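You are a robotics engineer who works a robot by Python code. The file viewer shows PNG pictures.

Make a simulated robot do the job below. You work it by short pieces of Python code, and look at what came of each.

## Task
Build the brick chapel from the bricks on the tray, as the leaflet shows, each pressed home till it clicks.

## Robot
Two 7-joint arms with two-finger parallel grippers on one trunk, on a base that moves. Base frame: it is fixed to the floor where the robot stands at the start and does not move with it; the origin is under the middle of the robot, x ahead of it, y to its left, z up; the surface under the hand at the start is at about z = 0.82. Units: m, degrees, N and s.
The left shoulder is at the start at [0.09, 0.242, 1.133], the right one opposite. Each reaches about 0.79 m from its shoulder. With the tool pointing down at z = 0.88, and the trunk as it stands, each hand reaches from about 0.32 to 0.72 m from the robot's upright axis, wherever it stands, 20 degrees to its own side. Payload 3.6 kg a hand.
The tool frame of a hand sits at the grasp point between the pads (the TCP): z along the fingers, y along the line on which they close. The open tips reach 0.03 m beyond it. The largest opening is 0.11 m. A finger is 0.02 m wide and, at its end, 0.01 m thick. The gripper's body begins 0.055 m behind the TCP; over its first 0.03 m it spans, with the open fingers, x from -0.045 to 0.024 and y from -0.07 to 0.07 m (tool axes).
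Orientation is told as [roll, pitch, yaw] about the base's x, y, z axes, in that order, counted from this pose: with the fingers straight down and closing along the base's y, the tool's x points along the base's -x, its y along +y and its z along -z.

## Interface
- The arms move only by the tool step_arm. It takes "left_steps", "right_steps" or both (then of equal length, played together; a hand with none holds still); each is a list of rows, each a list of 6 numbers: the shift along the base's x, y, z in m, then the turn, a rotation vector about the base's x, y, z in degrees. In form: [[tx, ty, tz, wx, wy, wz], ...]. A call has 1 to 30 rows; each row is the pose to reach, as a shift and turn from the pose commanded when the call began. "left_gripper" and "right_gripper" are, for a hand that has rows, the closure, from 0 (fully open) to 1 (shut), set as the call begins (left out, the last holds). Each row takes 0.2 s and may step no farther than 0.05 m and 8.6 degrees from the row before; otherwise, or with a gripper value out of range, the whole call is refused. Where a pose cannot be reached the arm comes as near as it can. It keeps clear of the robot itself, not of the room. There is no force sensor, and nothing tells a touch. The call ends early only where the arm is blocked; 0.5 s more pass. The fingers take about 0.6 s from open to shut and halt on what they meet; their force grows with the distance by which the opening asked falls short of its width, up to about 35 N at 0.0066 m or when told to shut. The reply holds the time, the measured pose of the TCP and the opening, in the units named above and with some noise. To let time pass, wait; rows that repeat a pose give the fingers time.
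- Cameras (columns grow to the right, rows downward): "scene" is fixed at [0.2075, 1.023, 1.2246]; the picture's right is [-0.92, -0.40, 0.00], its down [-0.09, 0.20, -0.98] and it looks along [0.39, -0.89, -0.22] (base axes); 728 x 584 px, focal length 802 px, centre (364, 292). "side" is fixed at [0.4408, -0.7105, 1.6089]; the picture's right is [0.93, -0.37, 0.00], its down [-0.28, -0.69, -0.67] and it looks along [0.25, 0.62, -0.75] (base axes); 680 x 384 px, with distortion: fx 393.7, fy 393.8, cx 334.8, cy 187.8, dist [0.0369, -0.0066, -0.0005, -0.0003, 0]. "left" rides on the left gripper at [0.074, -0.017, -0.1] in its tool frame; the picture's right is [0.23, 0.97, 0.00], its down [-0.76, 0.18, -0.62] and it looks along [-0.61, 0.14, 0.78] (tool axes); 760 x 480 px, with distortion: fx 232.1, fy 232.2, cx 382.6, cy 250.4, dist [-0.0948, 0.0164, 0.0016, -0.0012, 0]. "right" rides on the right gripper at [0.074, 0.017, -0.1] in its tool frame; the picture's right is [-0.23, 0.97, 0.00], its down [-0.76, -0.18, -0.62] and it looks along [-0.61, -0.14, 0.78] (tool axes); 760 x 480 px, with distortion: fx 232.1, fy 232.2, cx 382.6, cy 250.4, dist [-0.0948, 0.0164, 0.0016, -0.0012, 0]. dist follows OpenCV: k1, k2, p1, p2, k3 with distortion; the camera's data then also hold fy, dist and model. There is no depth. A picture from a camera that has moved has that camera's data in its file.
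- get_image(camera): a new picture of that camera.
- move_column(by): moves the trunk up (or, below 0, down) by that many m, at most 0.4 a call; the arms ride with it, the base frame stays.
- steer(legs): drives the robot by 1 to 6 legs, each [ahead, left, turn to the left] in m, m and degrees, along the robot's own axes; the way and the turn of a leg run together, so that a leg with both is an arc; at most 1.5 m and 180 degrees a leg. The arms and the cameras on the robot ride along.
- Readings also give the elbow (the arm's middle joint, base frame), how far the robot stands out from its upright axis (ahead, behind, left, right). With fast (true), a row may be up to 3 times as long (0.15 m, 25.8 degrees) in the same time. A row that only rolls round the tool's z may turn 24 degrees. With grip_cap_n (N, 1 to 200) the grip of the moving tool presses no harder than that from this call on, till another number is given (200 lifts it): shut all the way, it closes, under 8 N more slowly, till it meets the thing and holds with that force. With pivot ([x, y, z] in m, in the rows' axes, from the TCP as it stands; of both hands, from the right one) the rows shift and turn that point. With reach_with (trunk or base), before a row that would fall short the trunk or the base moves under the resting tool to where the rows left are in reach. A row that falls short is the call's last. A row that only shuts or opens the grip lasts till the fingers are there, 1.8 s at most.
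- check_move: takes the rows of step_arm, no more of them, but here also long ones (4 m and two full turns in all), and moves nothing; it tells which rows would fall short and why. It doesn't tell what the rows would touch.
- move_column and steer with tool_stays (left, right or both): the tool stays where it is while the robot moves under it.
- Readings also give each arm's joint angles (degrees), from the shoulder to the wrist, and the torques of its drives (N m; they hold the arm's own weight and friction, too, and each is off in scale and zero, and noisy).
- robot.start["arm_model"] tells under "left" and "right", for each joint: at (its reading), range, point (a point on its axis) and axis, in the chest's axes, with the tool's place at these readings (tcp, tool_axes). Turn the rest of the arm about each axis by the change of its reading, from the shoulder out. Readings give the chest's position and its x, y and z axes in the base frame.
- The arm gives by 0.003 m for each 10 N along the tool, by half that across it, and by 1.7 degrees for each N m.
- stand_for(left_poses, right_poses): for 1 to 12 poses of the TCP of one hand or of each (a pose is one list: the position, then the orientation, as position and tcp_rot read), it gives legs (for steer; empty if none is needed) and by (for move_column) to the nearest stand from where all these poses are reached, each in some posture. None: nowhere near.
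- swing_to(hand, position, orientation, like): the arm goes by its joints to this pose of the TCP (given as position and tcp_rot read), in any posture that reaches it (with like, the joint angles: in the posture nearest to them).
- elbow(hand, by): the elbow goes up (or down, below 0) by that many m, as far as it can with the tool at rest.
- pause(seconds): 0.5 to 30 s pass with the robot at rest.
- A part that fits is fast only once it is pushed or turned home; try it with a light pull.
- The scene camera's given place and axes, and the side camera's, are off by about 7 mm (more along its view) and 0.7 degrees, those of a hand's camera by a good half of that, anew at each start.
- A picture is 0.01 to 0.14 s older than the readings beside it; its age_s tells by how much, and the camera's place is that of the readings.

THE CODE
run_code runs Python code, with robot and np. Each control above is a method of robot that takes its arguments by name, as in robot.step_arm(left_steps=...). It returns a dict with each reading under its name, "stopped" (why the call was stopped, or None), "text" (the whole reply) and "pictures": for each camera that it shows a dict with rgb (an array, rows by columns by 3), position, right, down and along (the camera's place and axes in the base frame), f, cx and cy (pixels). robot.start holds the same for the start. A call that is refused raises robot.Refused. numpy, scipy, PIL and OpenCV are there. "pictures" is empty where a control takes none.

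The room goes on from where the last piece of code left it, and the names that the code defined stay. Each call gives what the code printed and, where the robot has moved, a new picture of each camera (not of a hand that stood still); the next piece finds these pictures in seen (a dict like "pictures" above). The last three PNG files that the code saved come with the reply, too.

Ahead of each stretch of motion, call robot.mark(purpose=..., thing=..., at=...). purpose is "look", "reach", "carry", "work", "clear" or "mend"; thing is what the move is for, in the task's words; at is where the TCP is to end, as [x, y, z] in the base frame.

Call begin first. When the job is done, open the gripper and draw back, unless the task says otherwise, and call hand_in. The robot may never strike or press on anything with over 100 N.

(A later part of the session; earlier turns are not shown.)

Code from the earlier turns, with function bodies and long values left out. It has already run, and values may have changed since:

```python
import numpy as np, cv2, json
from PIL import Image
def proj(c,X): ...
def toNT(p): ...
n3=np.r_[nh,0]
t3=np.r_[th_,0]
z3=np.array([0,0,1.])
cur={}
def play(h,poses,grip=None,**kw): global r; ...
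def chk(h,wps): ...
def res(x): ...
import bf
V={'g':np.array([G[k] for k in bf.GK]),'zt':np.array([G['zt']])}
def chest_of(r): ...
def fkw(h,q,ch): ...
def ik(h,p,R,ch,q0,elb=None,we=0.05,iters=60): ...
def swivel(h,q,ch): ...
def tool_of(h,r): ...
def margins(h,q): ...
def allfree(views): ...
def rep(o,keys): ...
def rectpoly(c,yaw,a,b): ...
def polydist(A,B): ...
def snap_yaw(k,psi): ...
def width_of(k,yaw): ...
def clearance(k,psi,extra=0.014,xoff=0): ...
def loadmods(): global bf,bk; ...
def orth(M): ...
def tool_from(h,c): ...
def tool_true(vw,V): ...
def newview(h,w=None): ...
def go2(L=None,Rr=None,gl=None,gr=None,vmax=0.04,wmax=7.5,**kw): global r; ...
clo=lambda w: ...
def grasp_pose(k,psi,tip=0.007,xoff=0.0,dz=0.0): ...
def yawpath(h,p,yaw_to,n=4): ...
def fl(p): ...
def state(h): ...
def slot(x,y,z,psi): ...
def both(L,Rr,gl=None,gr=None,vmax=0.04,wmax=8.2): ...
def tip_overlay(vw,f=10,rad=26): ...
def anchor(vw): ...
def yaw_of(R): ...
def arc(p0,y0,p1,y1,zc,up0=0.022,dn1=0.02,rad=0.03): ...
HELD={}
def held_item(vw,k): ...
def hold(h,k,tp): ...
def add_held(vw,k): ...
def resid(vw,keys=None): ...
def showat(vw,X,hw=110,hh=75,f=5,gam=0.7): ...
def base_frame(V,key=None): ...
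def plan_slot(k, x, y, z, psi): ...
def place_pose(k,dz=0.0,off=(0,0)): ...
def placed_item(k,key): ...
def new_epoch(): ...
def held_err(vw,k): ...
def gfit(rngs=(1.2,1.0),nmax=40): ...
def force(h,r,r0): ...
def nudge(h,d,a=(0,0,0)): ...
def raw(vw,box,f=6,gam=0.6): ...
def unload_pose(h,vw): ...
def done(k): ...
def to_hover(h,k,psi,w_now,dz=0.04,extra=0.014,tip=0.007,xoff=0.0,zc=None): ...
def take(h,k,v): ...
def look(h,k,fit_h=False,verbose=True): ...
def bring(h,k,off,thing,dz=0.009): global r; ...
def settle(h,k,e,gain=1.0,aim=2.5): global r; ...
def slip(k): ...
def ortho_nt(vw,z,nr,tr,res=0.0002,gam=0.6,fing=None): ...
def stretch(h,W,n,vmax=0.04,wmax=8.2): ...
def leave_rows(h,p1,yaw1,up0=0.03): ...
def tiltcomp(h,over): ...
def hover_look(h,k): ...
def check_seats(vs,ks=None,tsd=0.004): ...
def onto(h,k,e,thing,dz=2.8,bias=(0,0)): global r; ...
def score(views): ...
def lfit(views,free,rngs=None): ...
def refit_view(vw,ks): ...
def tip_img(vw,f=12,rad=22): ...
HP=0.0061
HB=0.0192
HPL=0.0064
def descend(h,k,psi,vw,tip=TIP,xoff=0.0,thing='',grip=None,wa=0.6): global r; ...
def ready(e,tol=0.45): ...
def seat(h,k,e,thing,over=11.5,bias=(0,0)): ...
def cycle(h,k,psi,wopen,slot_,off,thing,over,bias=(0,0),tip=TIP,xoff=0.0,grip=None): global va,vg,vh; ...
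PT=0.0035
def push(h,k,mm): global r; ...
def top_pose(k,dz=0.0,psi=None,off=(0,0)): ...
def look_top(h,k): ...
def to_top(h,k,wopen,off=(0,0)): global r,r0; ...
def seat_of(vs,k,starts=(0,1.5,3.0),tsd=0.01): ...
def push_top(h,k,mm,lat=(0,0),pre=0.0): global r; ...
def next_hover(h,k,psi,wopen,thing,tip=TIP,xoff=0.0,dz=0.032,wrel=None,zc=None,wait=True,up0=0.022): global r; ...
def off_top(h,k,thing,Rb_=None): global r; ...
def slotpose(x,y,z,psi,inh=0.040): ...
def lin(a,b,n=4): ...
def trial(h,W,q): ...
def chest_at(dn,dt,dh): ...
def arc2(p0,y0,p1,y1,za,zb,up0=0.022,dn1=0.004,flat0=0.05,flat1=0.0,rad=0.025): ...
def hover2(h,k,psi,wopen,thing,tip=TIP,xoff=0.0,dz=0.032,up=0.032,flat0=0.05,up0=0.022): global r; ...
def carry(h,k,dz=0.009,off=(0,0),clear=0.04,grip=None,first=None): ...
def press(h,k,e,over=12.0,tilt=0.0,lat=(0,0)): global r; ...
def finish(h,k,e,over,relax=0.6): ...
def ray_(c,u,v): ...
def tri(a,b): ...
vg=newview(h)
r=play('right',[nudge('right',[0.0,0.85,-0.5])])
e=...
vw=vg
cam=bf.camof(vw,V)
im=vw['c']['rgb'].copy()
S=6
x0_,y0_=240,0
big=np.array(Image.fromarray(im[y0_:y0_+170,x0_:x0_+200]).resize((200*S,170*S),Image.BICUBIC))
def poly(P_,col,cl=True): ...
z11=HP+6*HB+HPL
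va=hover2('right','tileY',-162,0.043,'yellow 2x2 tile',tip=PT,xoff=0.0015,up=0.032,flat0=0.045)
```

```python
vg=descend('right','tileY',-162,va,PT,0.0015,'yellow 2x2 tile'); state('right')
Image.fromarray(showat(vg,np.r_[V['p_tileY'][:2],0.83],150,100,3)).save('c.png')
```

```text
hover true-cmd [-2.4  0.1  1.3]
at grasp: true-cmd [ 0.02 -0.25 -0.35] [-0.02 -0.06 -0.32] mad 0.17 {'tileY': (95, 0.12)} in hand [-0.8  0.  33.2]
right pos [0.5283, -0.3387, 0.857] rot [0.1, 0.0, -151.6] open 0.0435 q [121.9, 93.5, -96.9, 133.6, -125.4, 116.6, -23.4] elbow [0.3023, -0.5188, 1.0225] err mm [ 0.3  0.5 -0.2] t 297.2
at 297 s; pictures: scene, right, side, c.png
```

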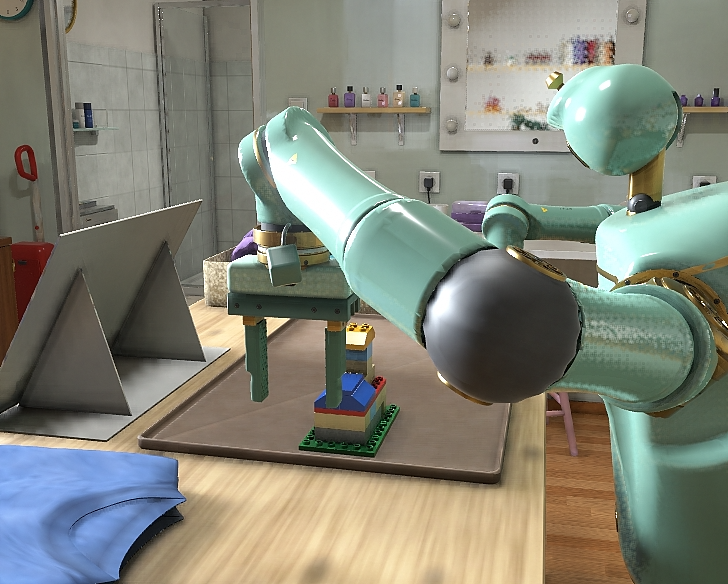

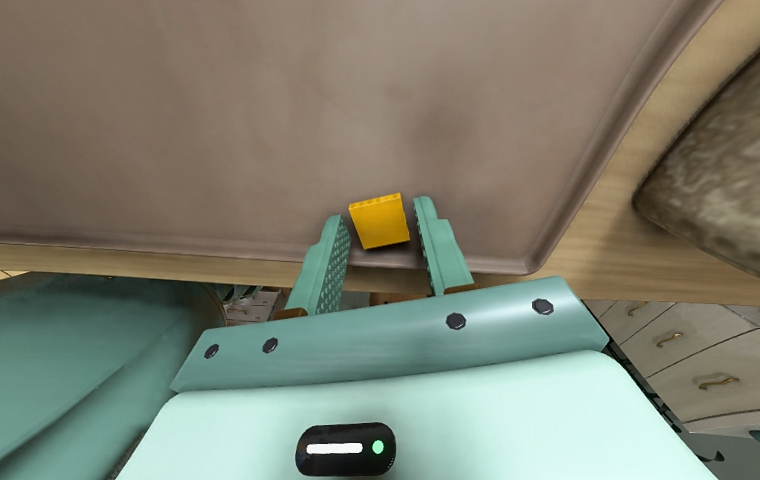

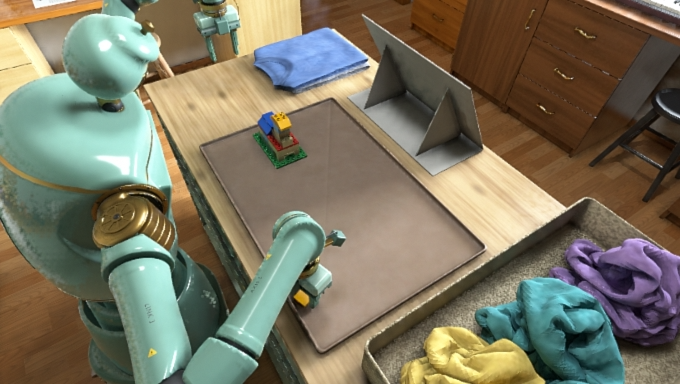

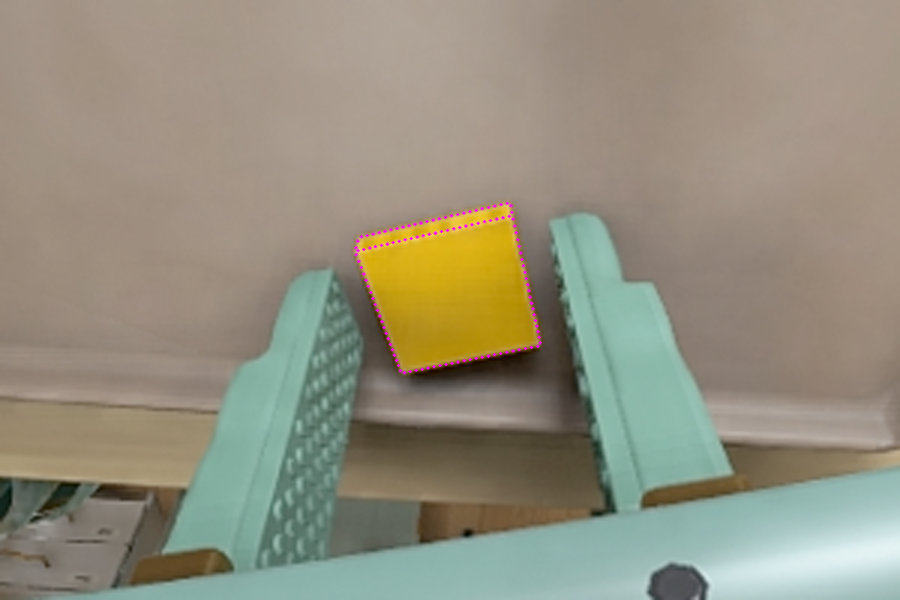

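```python
CZ=0.032
take('right','tileY',vg); plan_slot('tileY',-0.032,0,HP+6*HB+HPL,-90)
vh=bring('right','tileY',(0,0),'yellow 2x2 tile'); e=held_err(vh,'tileY'); print(seat_of([vh],'Ya'),seat_of([vh],'Yb'))
```

```text
right pos [0.6198, 0.0953, 0.9929] rot [-0.2, 0.1, -80.2] open 0.0307 q [131.0, 5.0, -88.7, 82.8, -107.8, 117.9, -56.4] elbow [0.5556, -0.1844, 1.1434] err mm [ 1.2 -0.9 -0.7] t 301.9
held err [-1.52 -0.86  8.97] [ 0.35 -0.02  0.24] | true-cmd [ 0.11 -0.99 -0.08] [-0.35  0.07  0.01] | hand [-1.2 -0.  33.1] [-0. -0. -0.] | base [  0.6123   0.127  -80.4463] mad 0.37 open 0.0307
{'base': (245, 0.32), 'Ra': (69, 0.22), 'Sb': (72, 0.28), 'Sa': (35, 0.19), 'tileB': (93, 0.18), 'Ta': (20, 0.26), 'T22': (1, 0.99), 'Ba': (3, 0.18), 'Ya': (82, 0.24), 'tileY': (56, 0.12)}
Ya dz -0.06(0.36) tilt [-0.2  0.3] n=82 Yb dz 1.00(4.00) tilt [0. 0.] n=1
at 302 s; pictures: scene, right, side, a.png
```

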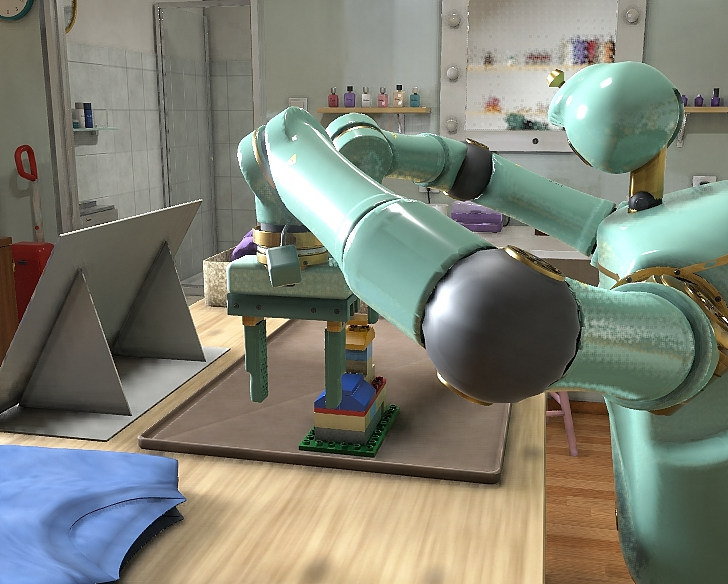

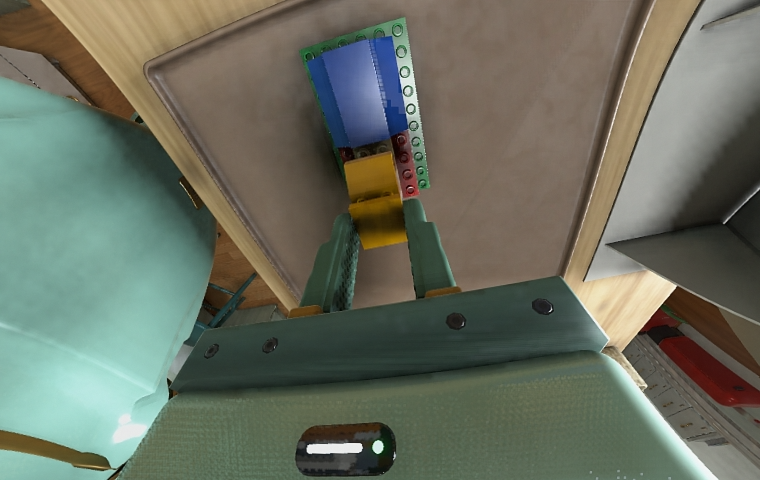

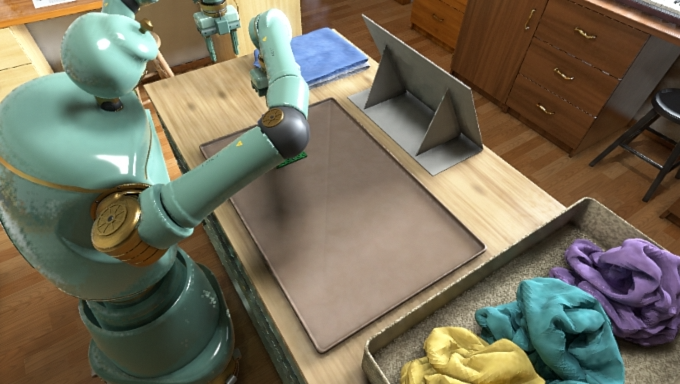

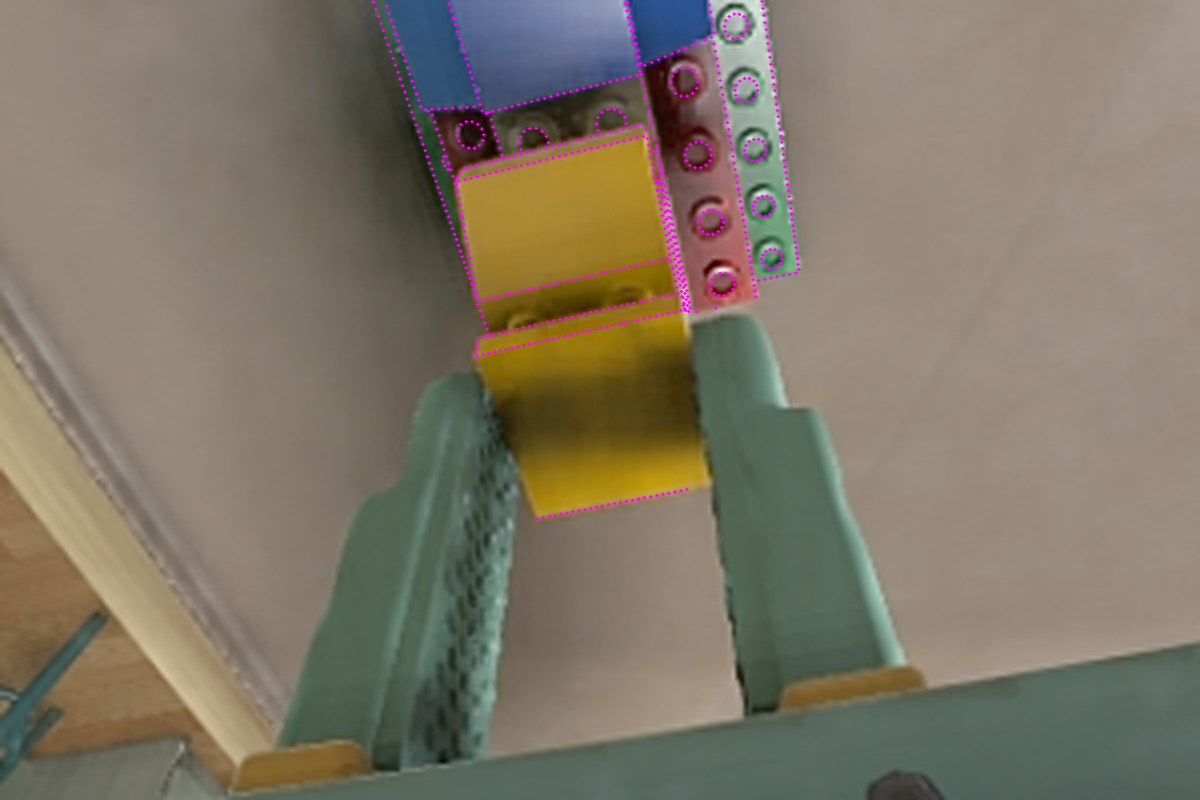

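```python
r0=r
v,e=onto('right','tileY',e,'yellow 2x2 tile',dz=2.6,bias=(0.2,0.6)); print(ready(e))
if ready(e) and e[0][2]<4.05: v,e=finish('right','tileY',e,9.5,relax=0.3)
```

```text
held err [0.39 0.16 3.43] [ 0.19 -0.03  0.17] | true-cmd [ 0.61 -0.66  0.76] [-0.2   0.08  0.14] | hand [-1.2 -0.  33.1] [-0. -0. -0.] | base [  0.6125   0.1271 -80.4854] mad 0.38 open 0.0307
True
right pos [0.6186, 0.0966, 0.9839] rot [0.1, 0.4, -80.2] open 0.0307 q [130.0, 5.3, -88.7, 84.2, -108.1, 116.4, -54.7] elbow [0.5607, -0.1892, 1.1384] err mm [ 1.6 -0.9  0.2] t 304.0
held err [0.24 0.06 0.4 ] [-0.02 -0.28  0.19] | true-cmd [ 1.21 -1.46  1.2 ] [0.02 0.33 0.3 ] | hand [-1.2 -0.  33.1] [-0. -0. -0.] | base [  0.6131   0.1263 -80.3413] mad 0.39 open 0.0307
slip px (0.86, array([-0.09,  0.05], dtype=float32)) went down 3.0, reads 0.4
at 304 s; pictures: scene, right, side, b.png
```

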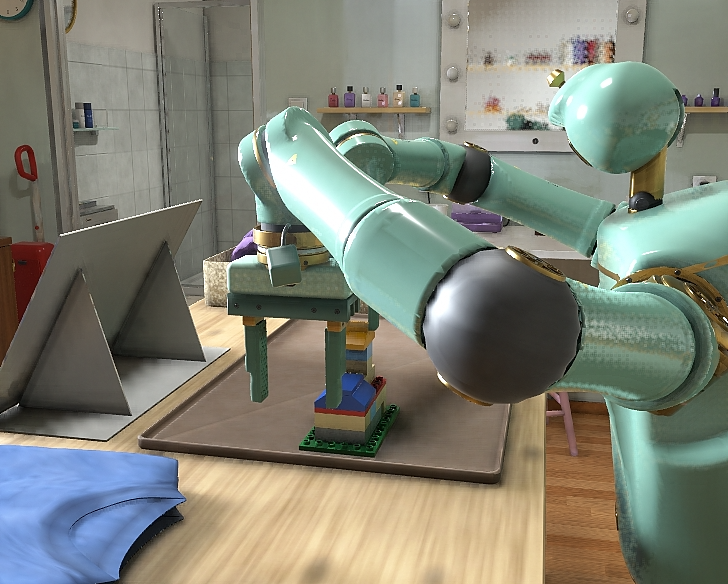

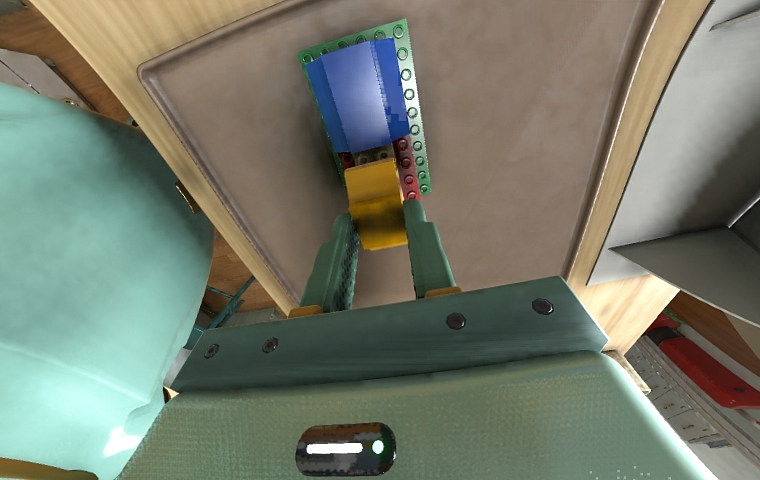

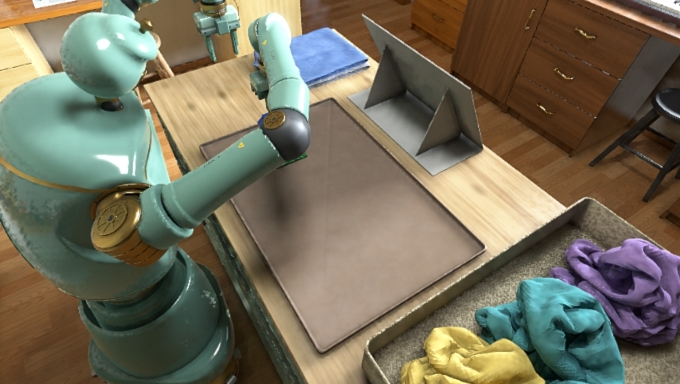

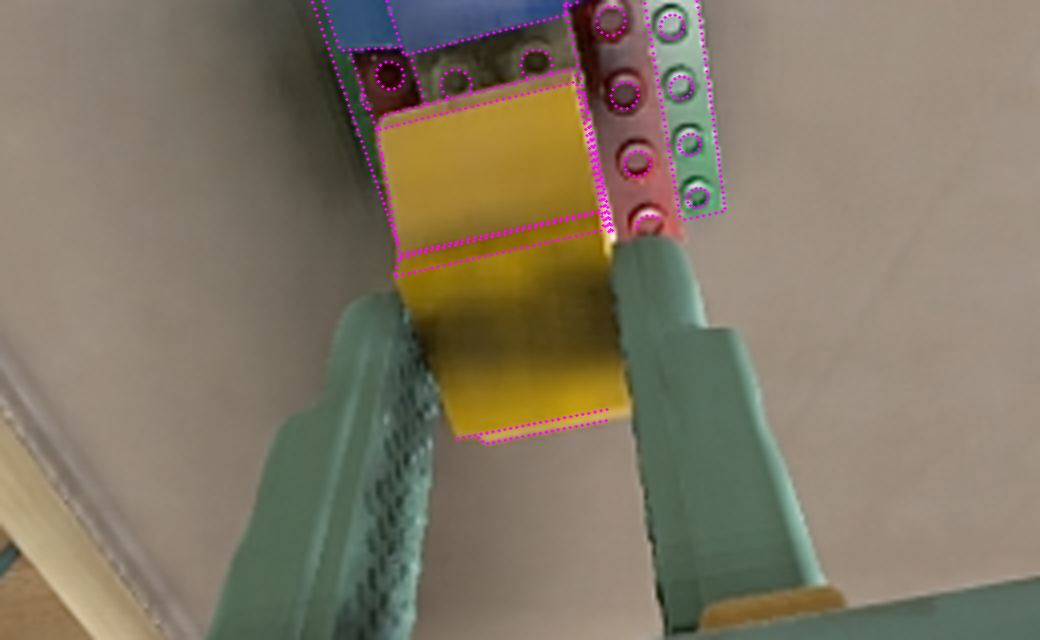

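```python
hv=HELD['tileY']['views']
ims=[]
for vw in hv[-2:]:
    im=vw['c']['rgb'][155:255,330:430]; ims.append(np.array(Image.fromarray(im).resize((700,700),Image.BICUBIC)))
Image.fromarray(np.hstack(ims)).save('a.png')
import os,glob
print(os.getcwd()); print(sorted(glob.glob('*')))
```

```text
/workdir/runs/start0
['__pycache__', 'a.png', 'b.png', 'bf.py', 'bk.py', 'c.png', 'now.json', 'pics', 'printed.txt']
at 304 s; pictures: a.png
```

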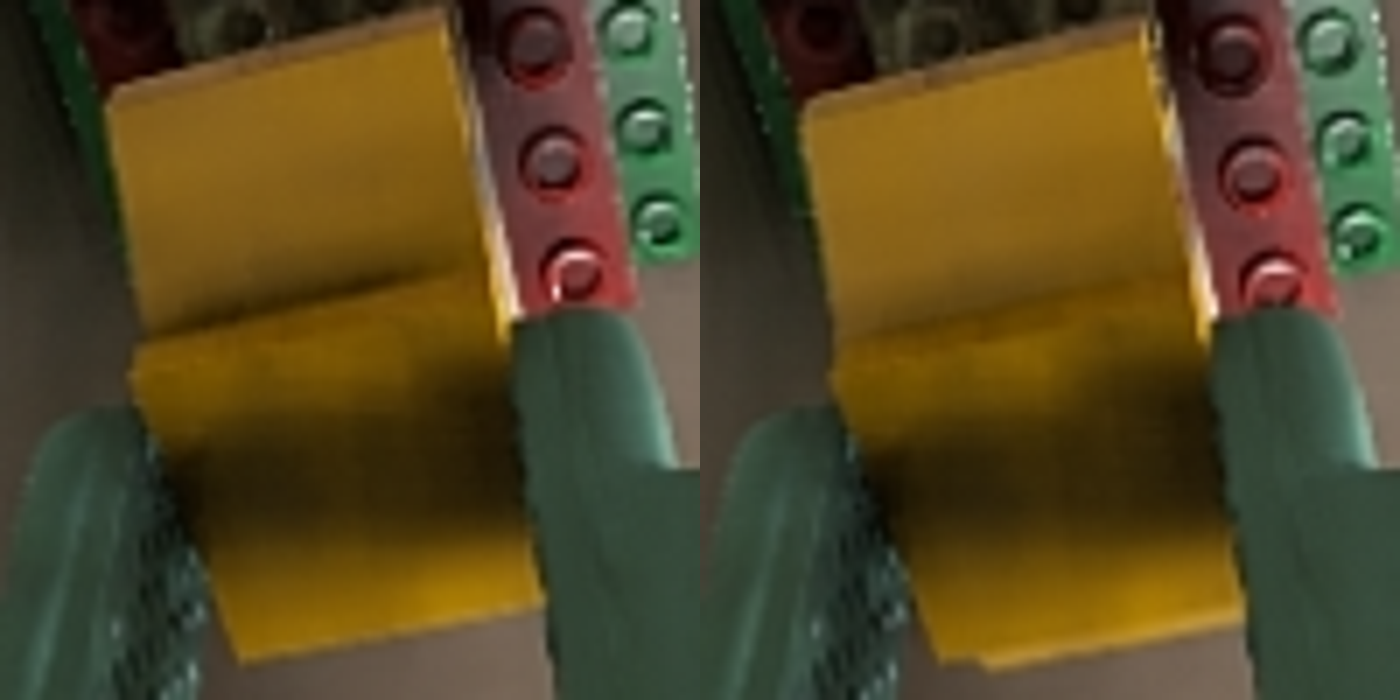

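```python
done('tileY')
pk=0.58*n3-0.27*t3+1.03*z3
rows=leave_rows('right',pk,yaw_of(cur['right'][1]),up0=0.02)
t_=chk('right',rows); print(t_); assert 'short' not in t_
robot.mark(purpose='clear',thing='brick chapel',at=fl(pk))
r=play('right',rows,grip=clo(0.08)); state('right'); state('left')
def avg(cam,n=4): return np.mean([robot.get_image(camera=cam)['pictures'][cam]['rgb'].astype('f') for i in range(n)],0).astype('uint8')
a=avg('scene'); b=avg('side')
Image.fromarray(np.hstack([np.array(Image.fromarray(a[310:470,280:420]).resize((840,960),Image.BICUBIC)),np.array(Image.fromarray(b[100:180,245:315]).resize((840,960),Image.BICUBIC))])).save('a.png')
print(sorted(os.listdir('pics'))[:60])
```

```text
every row is in reach
right pos [0.6209, -0.1591, 1.0327] rot [-0.1, 0.5, -80.1] open 0.0795 q [142.7, 47.3, -96.0, 106.8, -106.6, 126.3, -79.6] elbow [0.4777, -0.4009, 1.1505] err mm [1.4 0.7 2.7] t 306.9
left pos [0.5453, 0.4062, 0.9985] rot [0.0, 0.0, -80.1] open 0.0603 q [151.3, 70.6, -107.7, 114.8, 160.7, -132.3, 9.5] elbow [0.3191, 0.5669, 1.1068] err mm [ 0.2  0.1 -1.5] t 306.9
['000_left.json', '000_left.png', '000_right.json', '000_right.png', '000_scene.json', '000_scene.png', '000_side.json', '000_side.png', '001_left.json', '001_left.png', '001_right.json', '001_right.png', '001_scene.json', '001_scene.png', '001_side.json', '001_side.png', '008_left.json', '008_left.png', '008_right.json', '008_right.png', '008_scene.json', '008_scene.png', '008_side.json', '008_side.png', '016_left.json', '016_left.png', '016_right.json', '016_right.png', '016_scene.json', '016_scene.png', '016_side.json', '016_side.png', '018_left.json', '018_left.png', '018_right.json', '018_right.png', '018_scene.json', '018_scene.png', '018_side.json', '018_side.png', '020_left.json', '020_left.png',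 '020_right.json', '020_right.png', '020_scene.json', '020_scene.png', '020_side.json', '020_side.png', '022_left.json', '022_left.png', '022_right.json', '022_right.png', '022_scene.json', '022_scene.png', '022_side.json', '022_side.png', '026_left.json', '026_left.png', '027_left.json', '027_left.png']
at 307 s; pictures: scene, right, side, a.png
```

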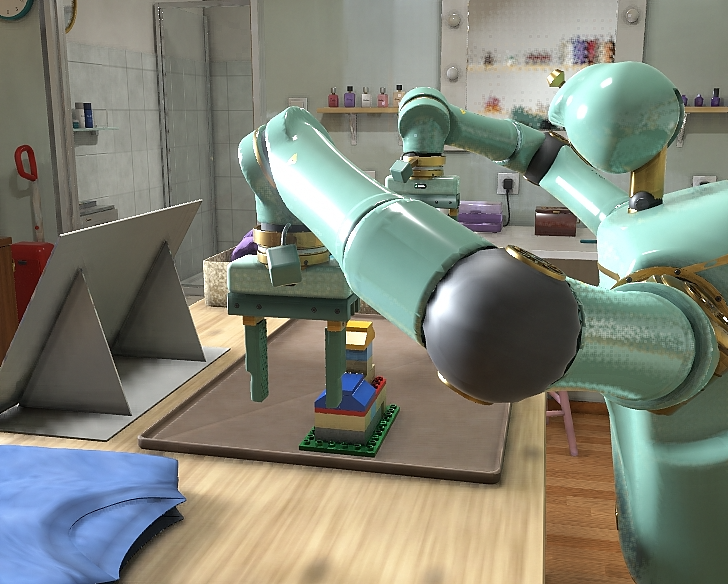

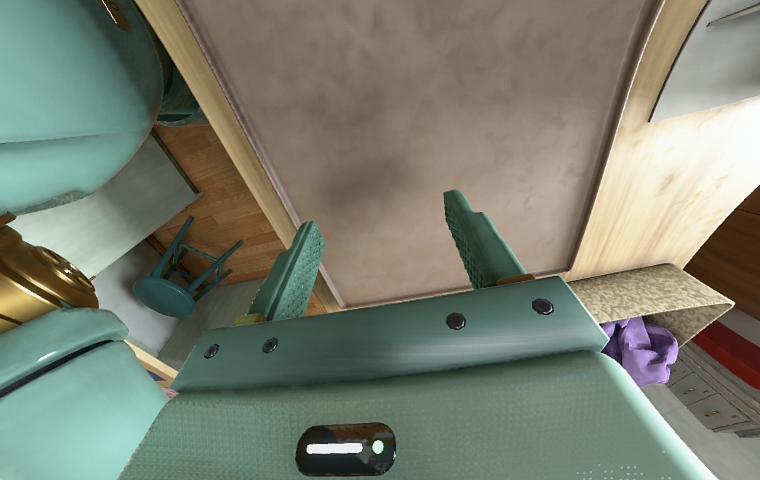

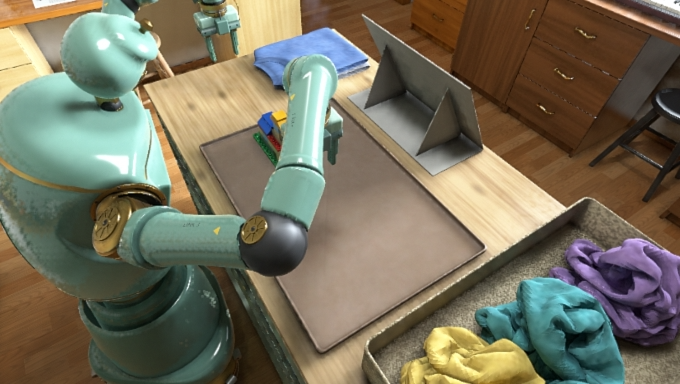

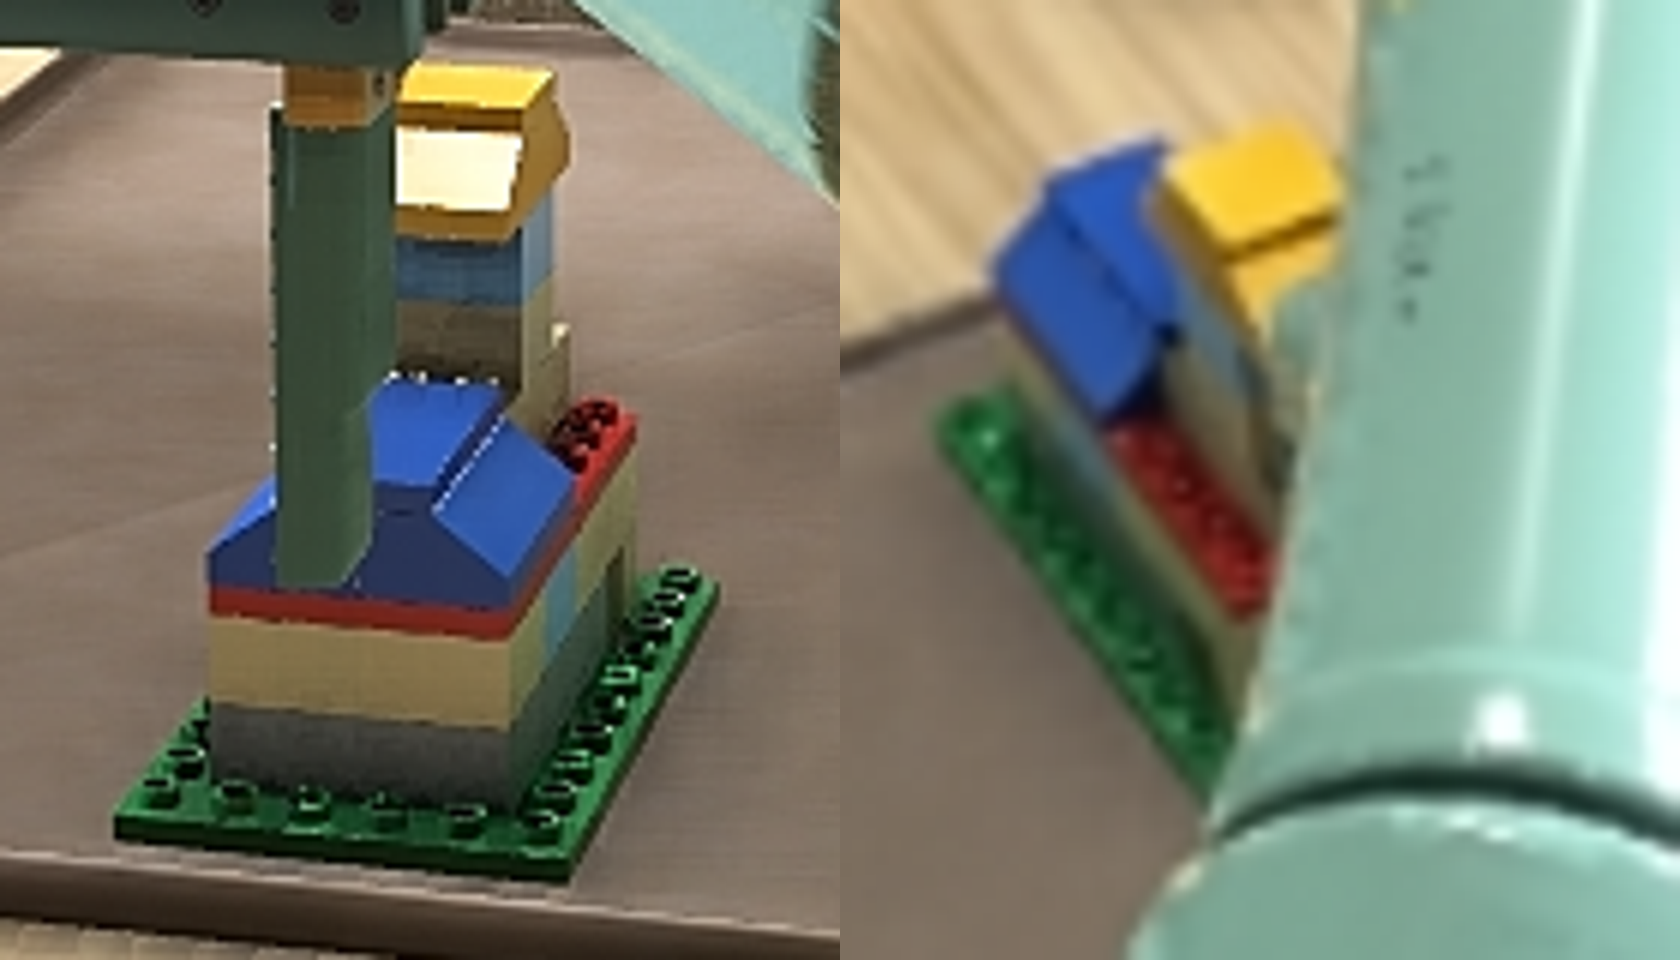

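View /workdir/runs/start0/pics/008_left.png

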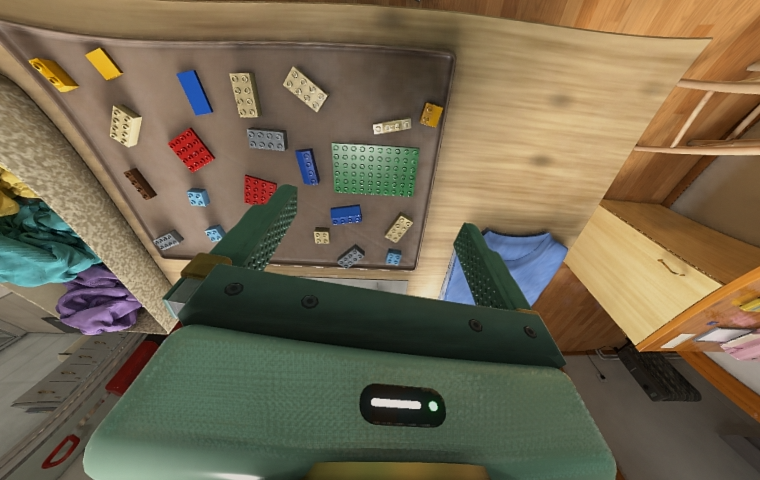

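View /workdir/runs/start0/pics/016_left.png

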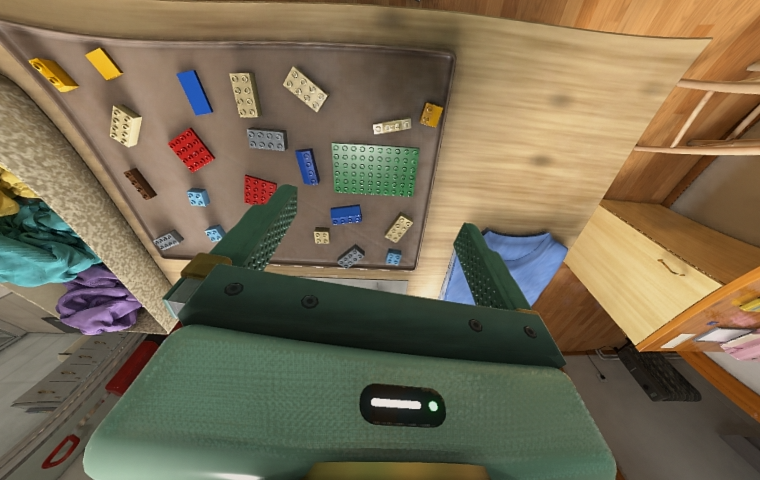

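View /workdir/runs/start0/pics/000_side.png

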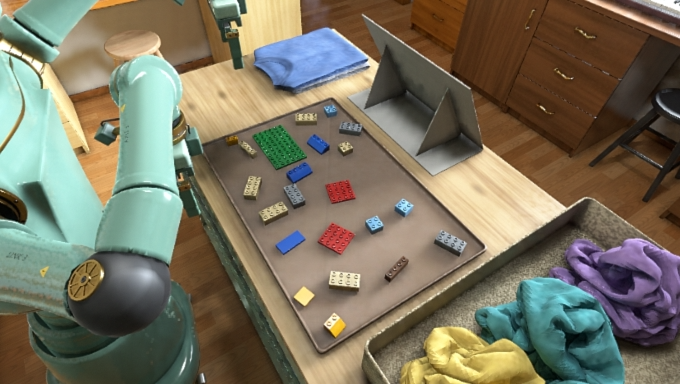

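```python
fs=[f for f in sorted(glob.glob('pics/*.png')) if ('left' in f or 'right' in f) and 16<int(os.path.basename(f)[:3])<45]
print([os.path.basename(f) for f in fs])
th=[]
for f in fs[:24]:
    im=np.array(Image.open(f).convert('RGB').resize((304,192))); cv2.putText(im,os.path.basename(f)[:-4],(5,18),0,0.6,(255,0,255),2); th.append(im)
while len(th)%4: th.append(th[0]*0)
Image.fromarray(np.vstack([np.hstack(th[i:i+4]) for i in range(0,len(th),4)])).save('a.png')
```

```text
['018_left.png', '018_right.png', '020_left.png', '020_right.png', '022_left.png', '022_right.png', '026_left.png', '027_left.png', '027_right.png', '028_left.png', '029_left.png', '030_left.png', '033_left.png', '034_left.png', '035_left.png', '037_left.png', '038_left.png', '039_left.png', '041_left.png', '042_left.png', '043_left.png']
at 307 s; pictures: a.png
```

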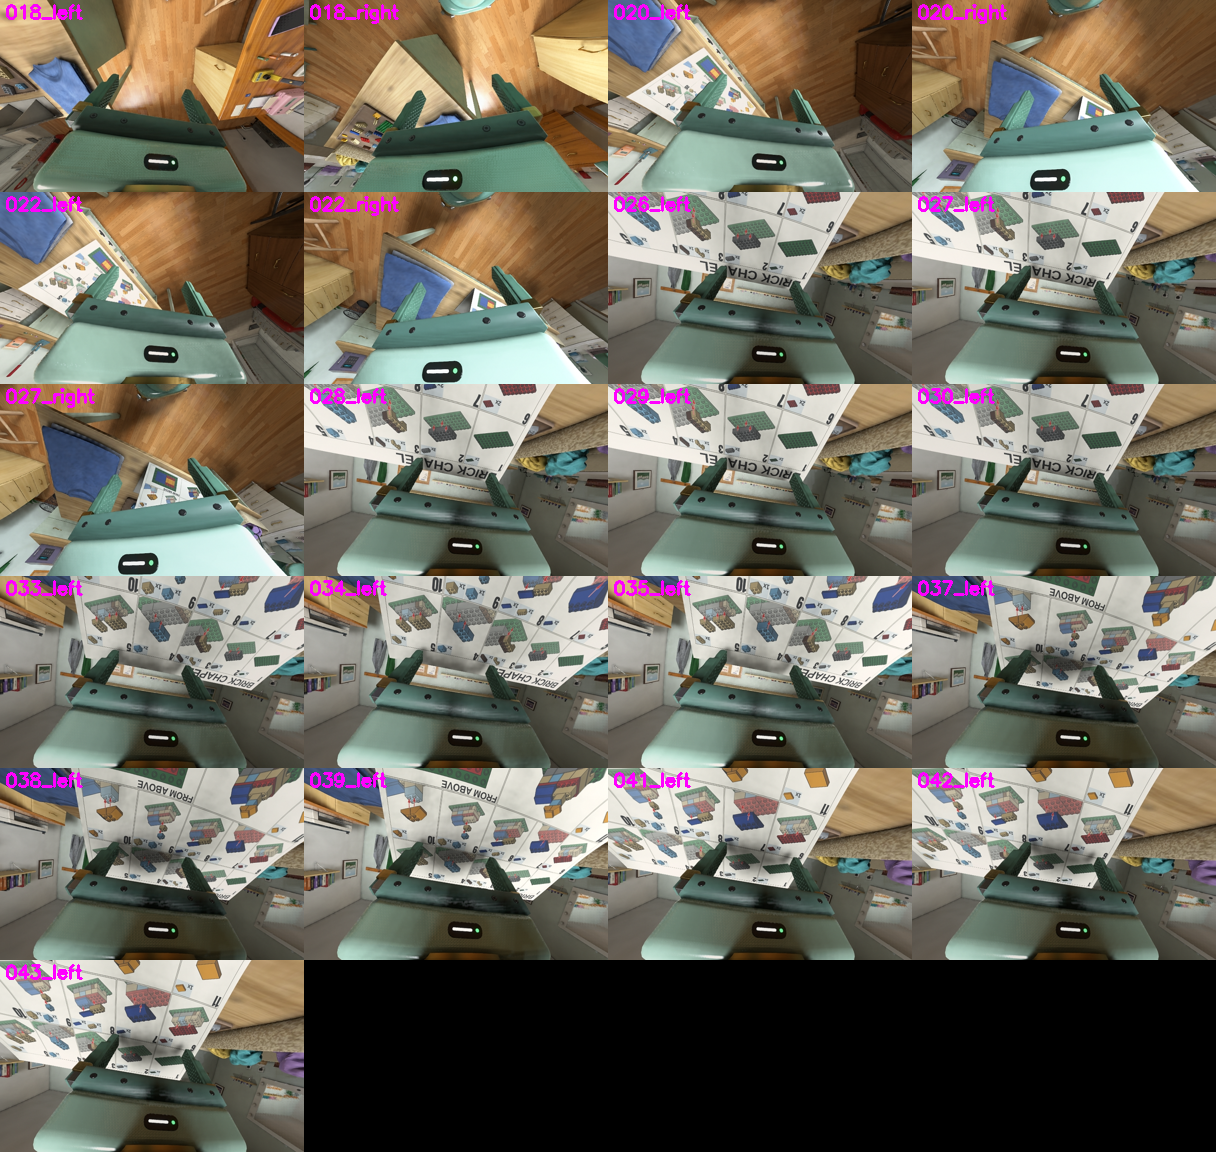

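```python
fs=[f for f in sorted(glob.glob('pics/*left.png')) if 43<int(os.path.basename(f)[:3])<62]
print([os.path.basename(f) for f in fs])
th=[]
for f in fs[:12]:
    im=np.array(Image.open(f).convert('RGB').rotate(180).resize((456,288))); cv2.putText(im,os.path.basename(f)[:-4],(5,18),0,0.6,(255,0,255),2); th.append(im)
while len(th)%3: th.append(th[0]*0)
Image.fromarray(np.vstack([np.hstack(th[i:i+3]) for i in range(0,len(th),3)])).save('a.png')
Image.open('pics/038_left.png').convert('RGB').rotate(180).crop((0,200,620,480)).resize((1550,700),Image.BICUBIC).save('b.png')
```

```text
['045_left.png', '046_left.png', '047_left.png', '048_left.png']
at 307 s; pictures: a.png, b.png
```

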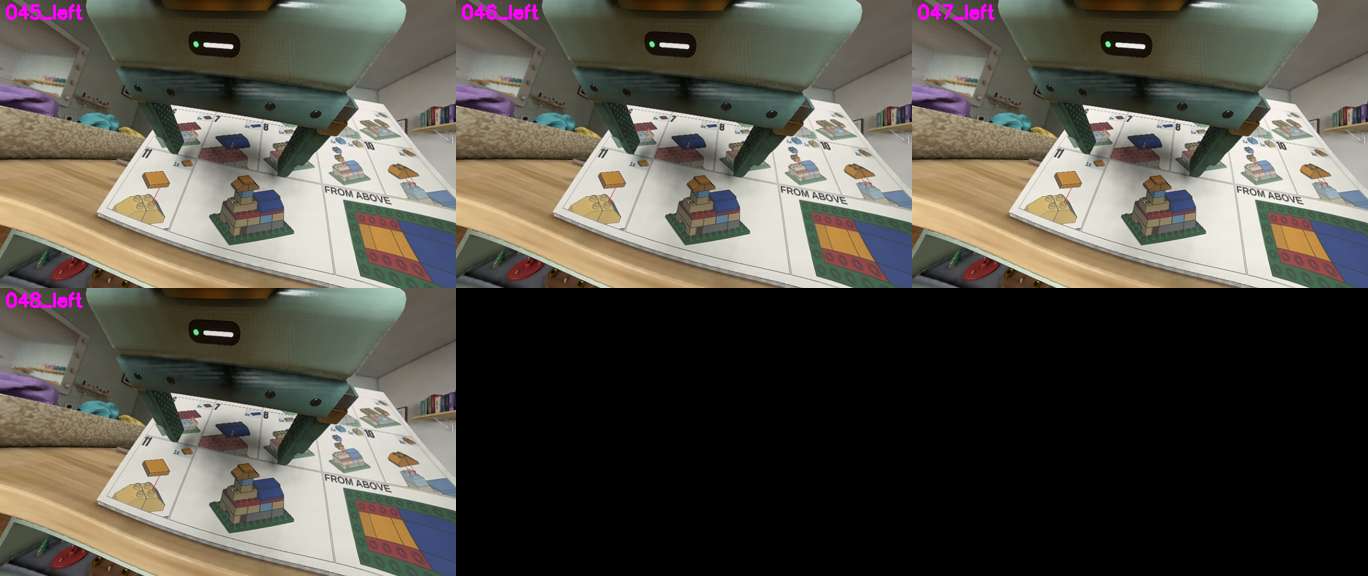

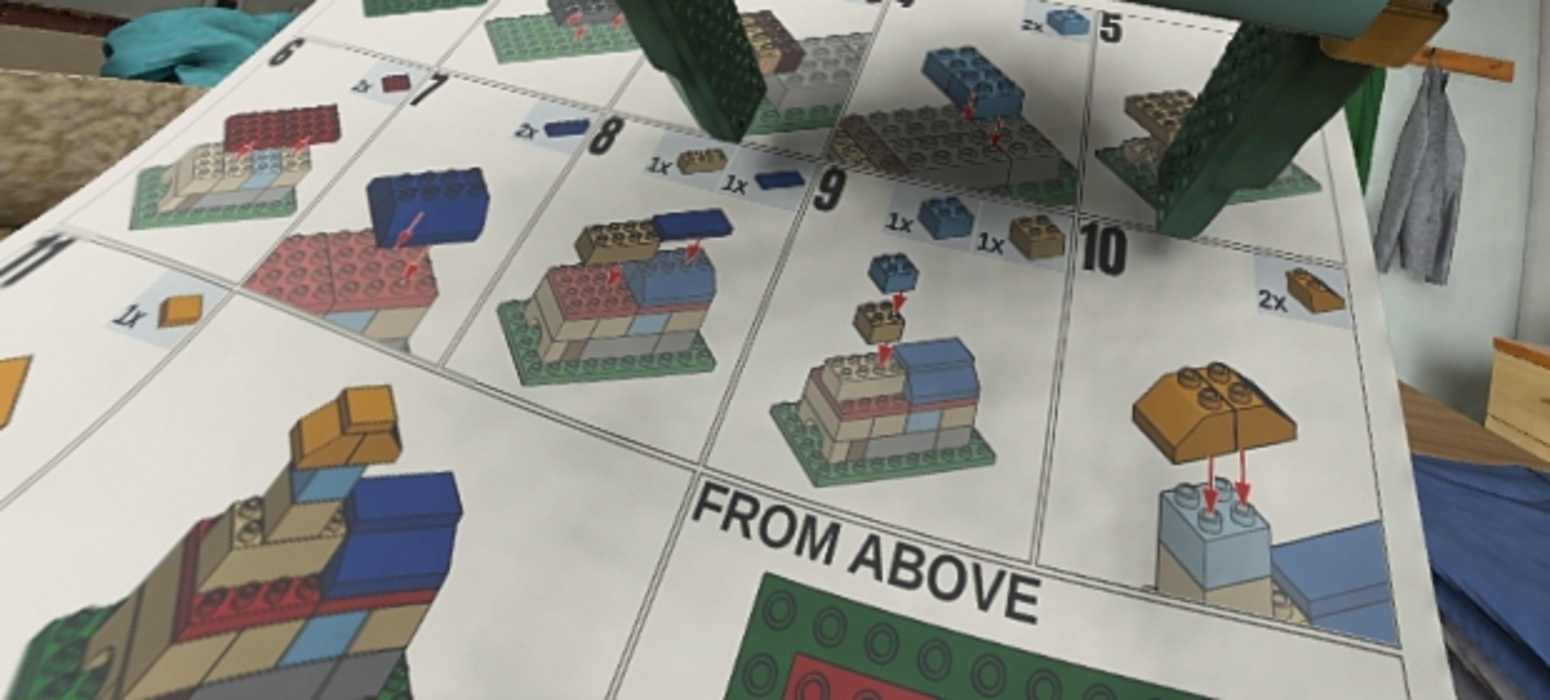

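Request:
hand_in()

```text
Handed in.
```

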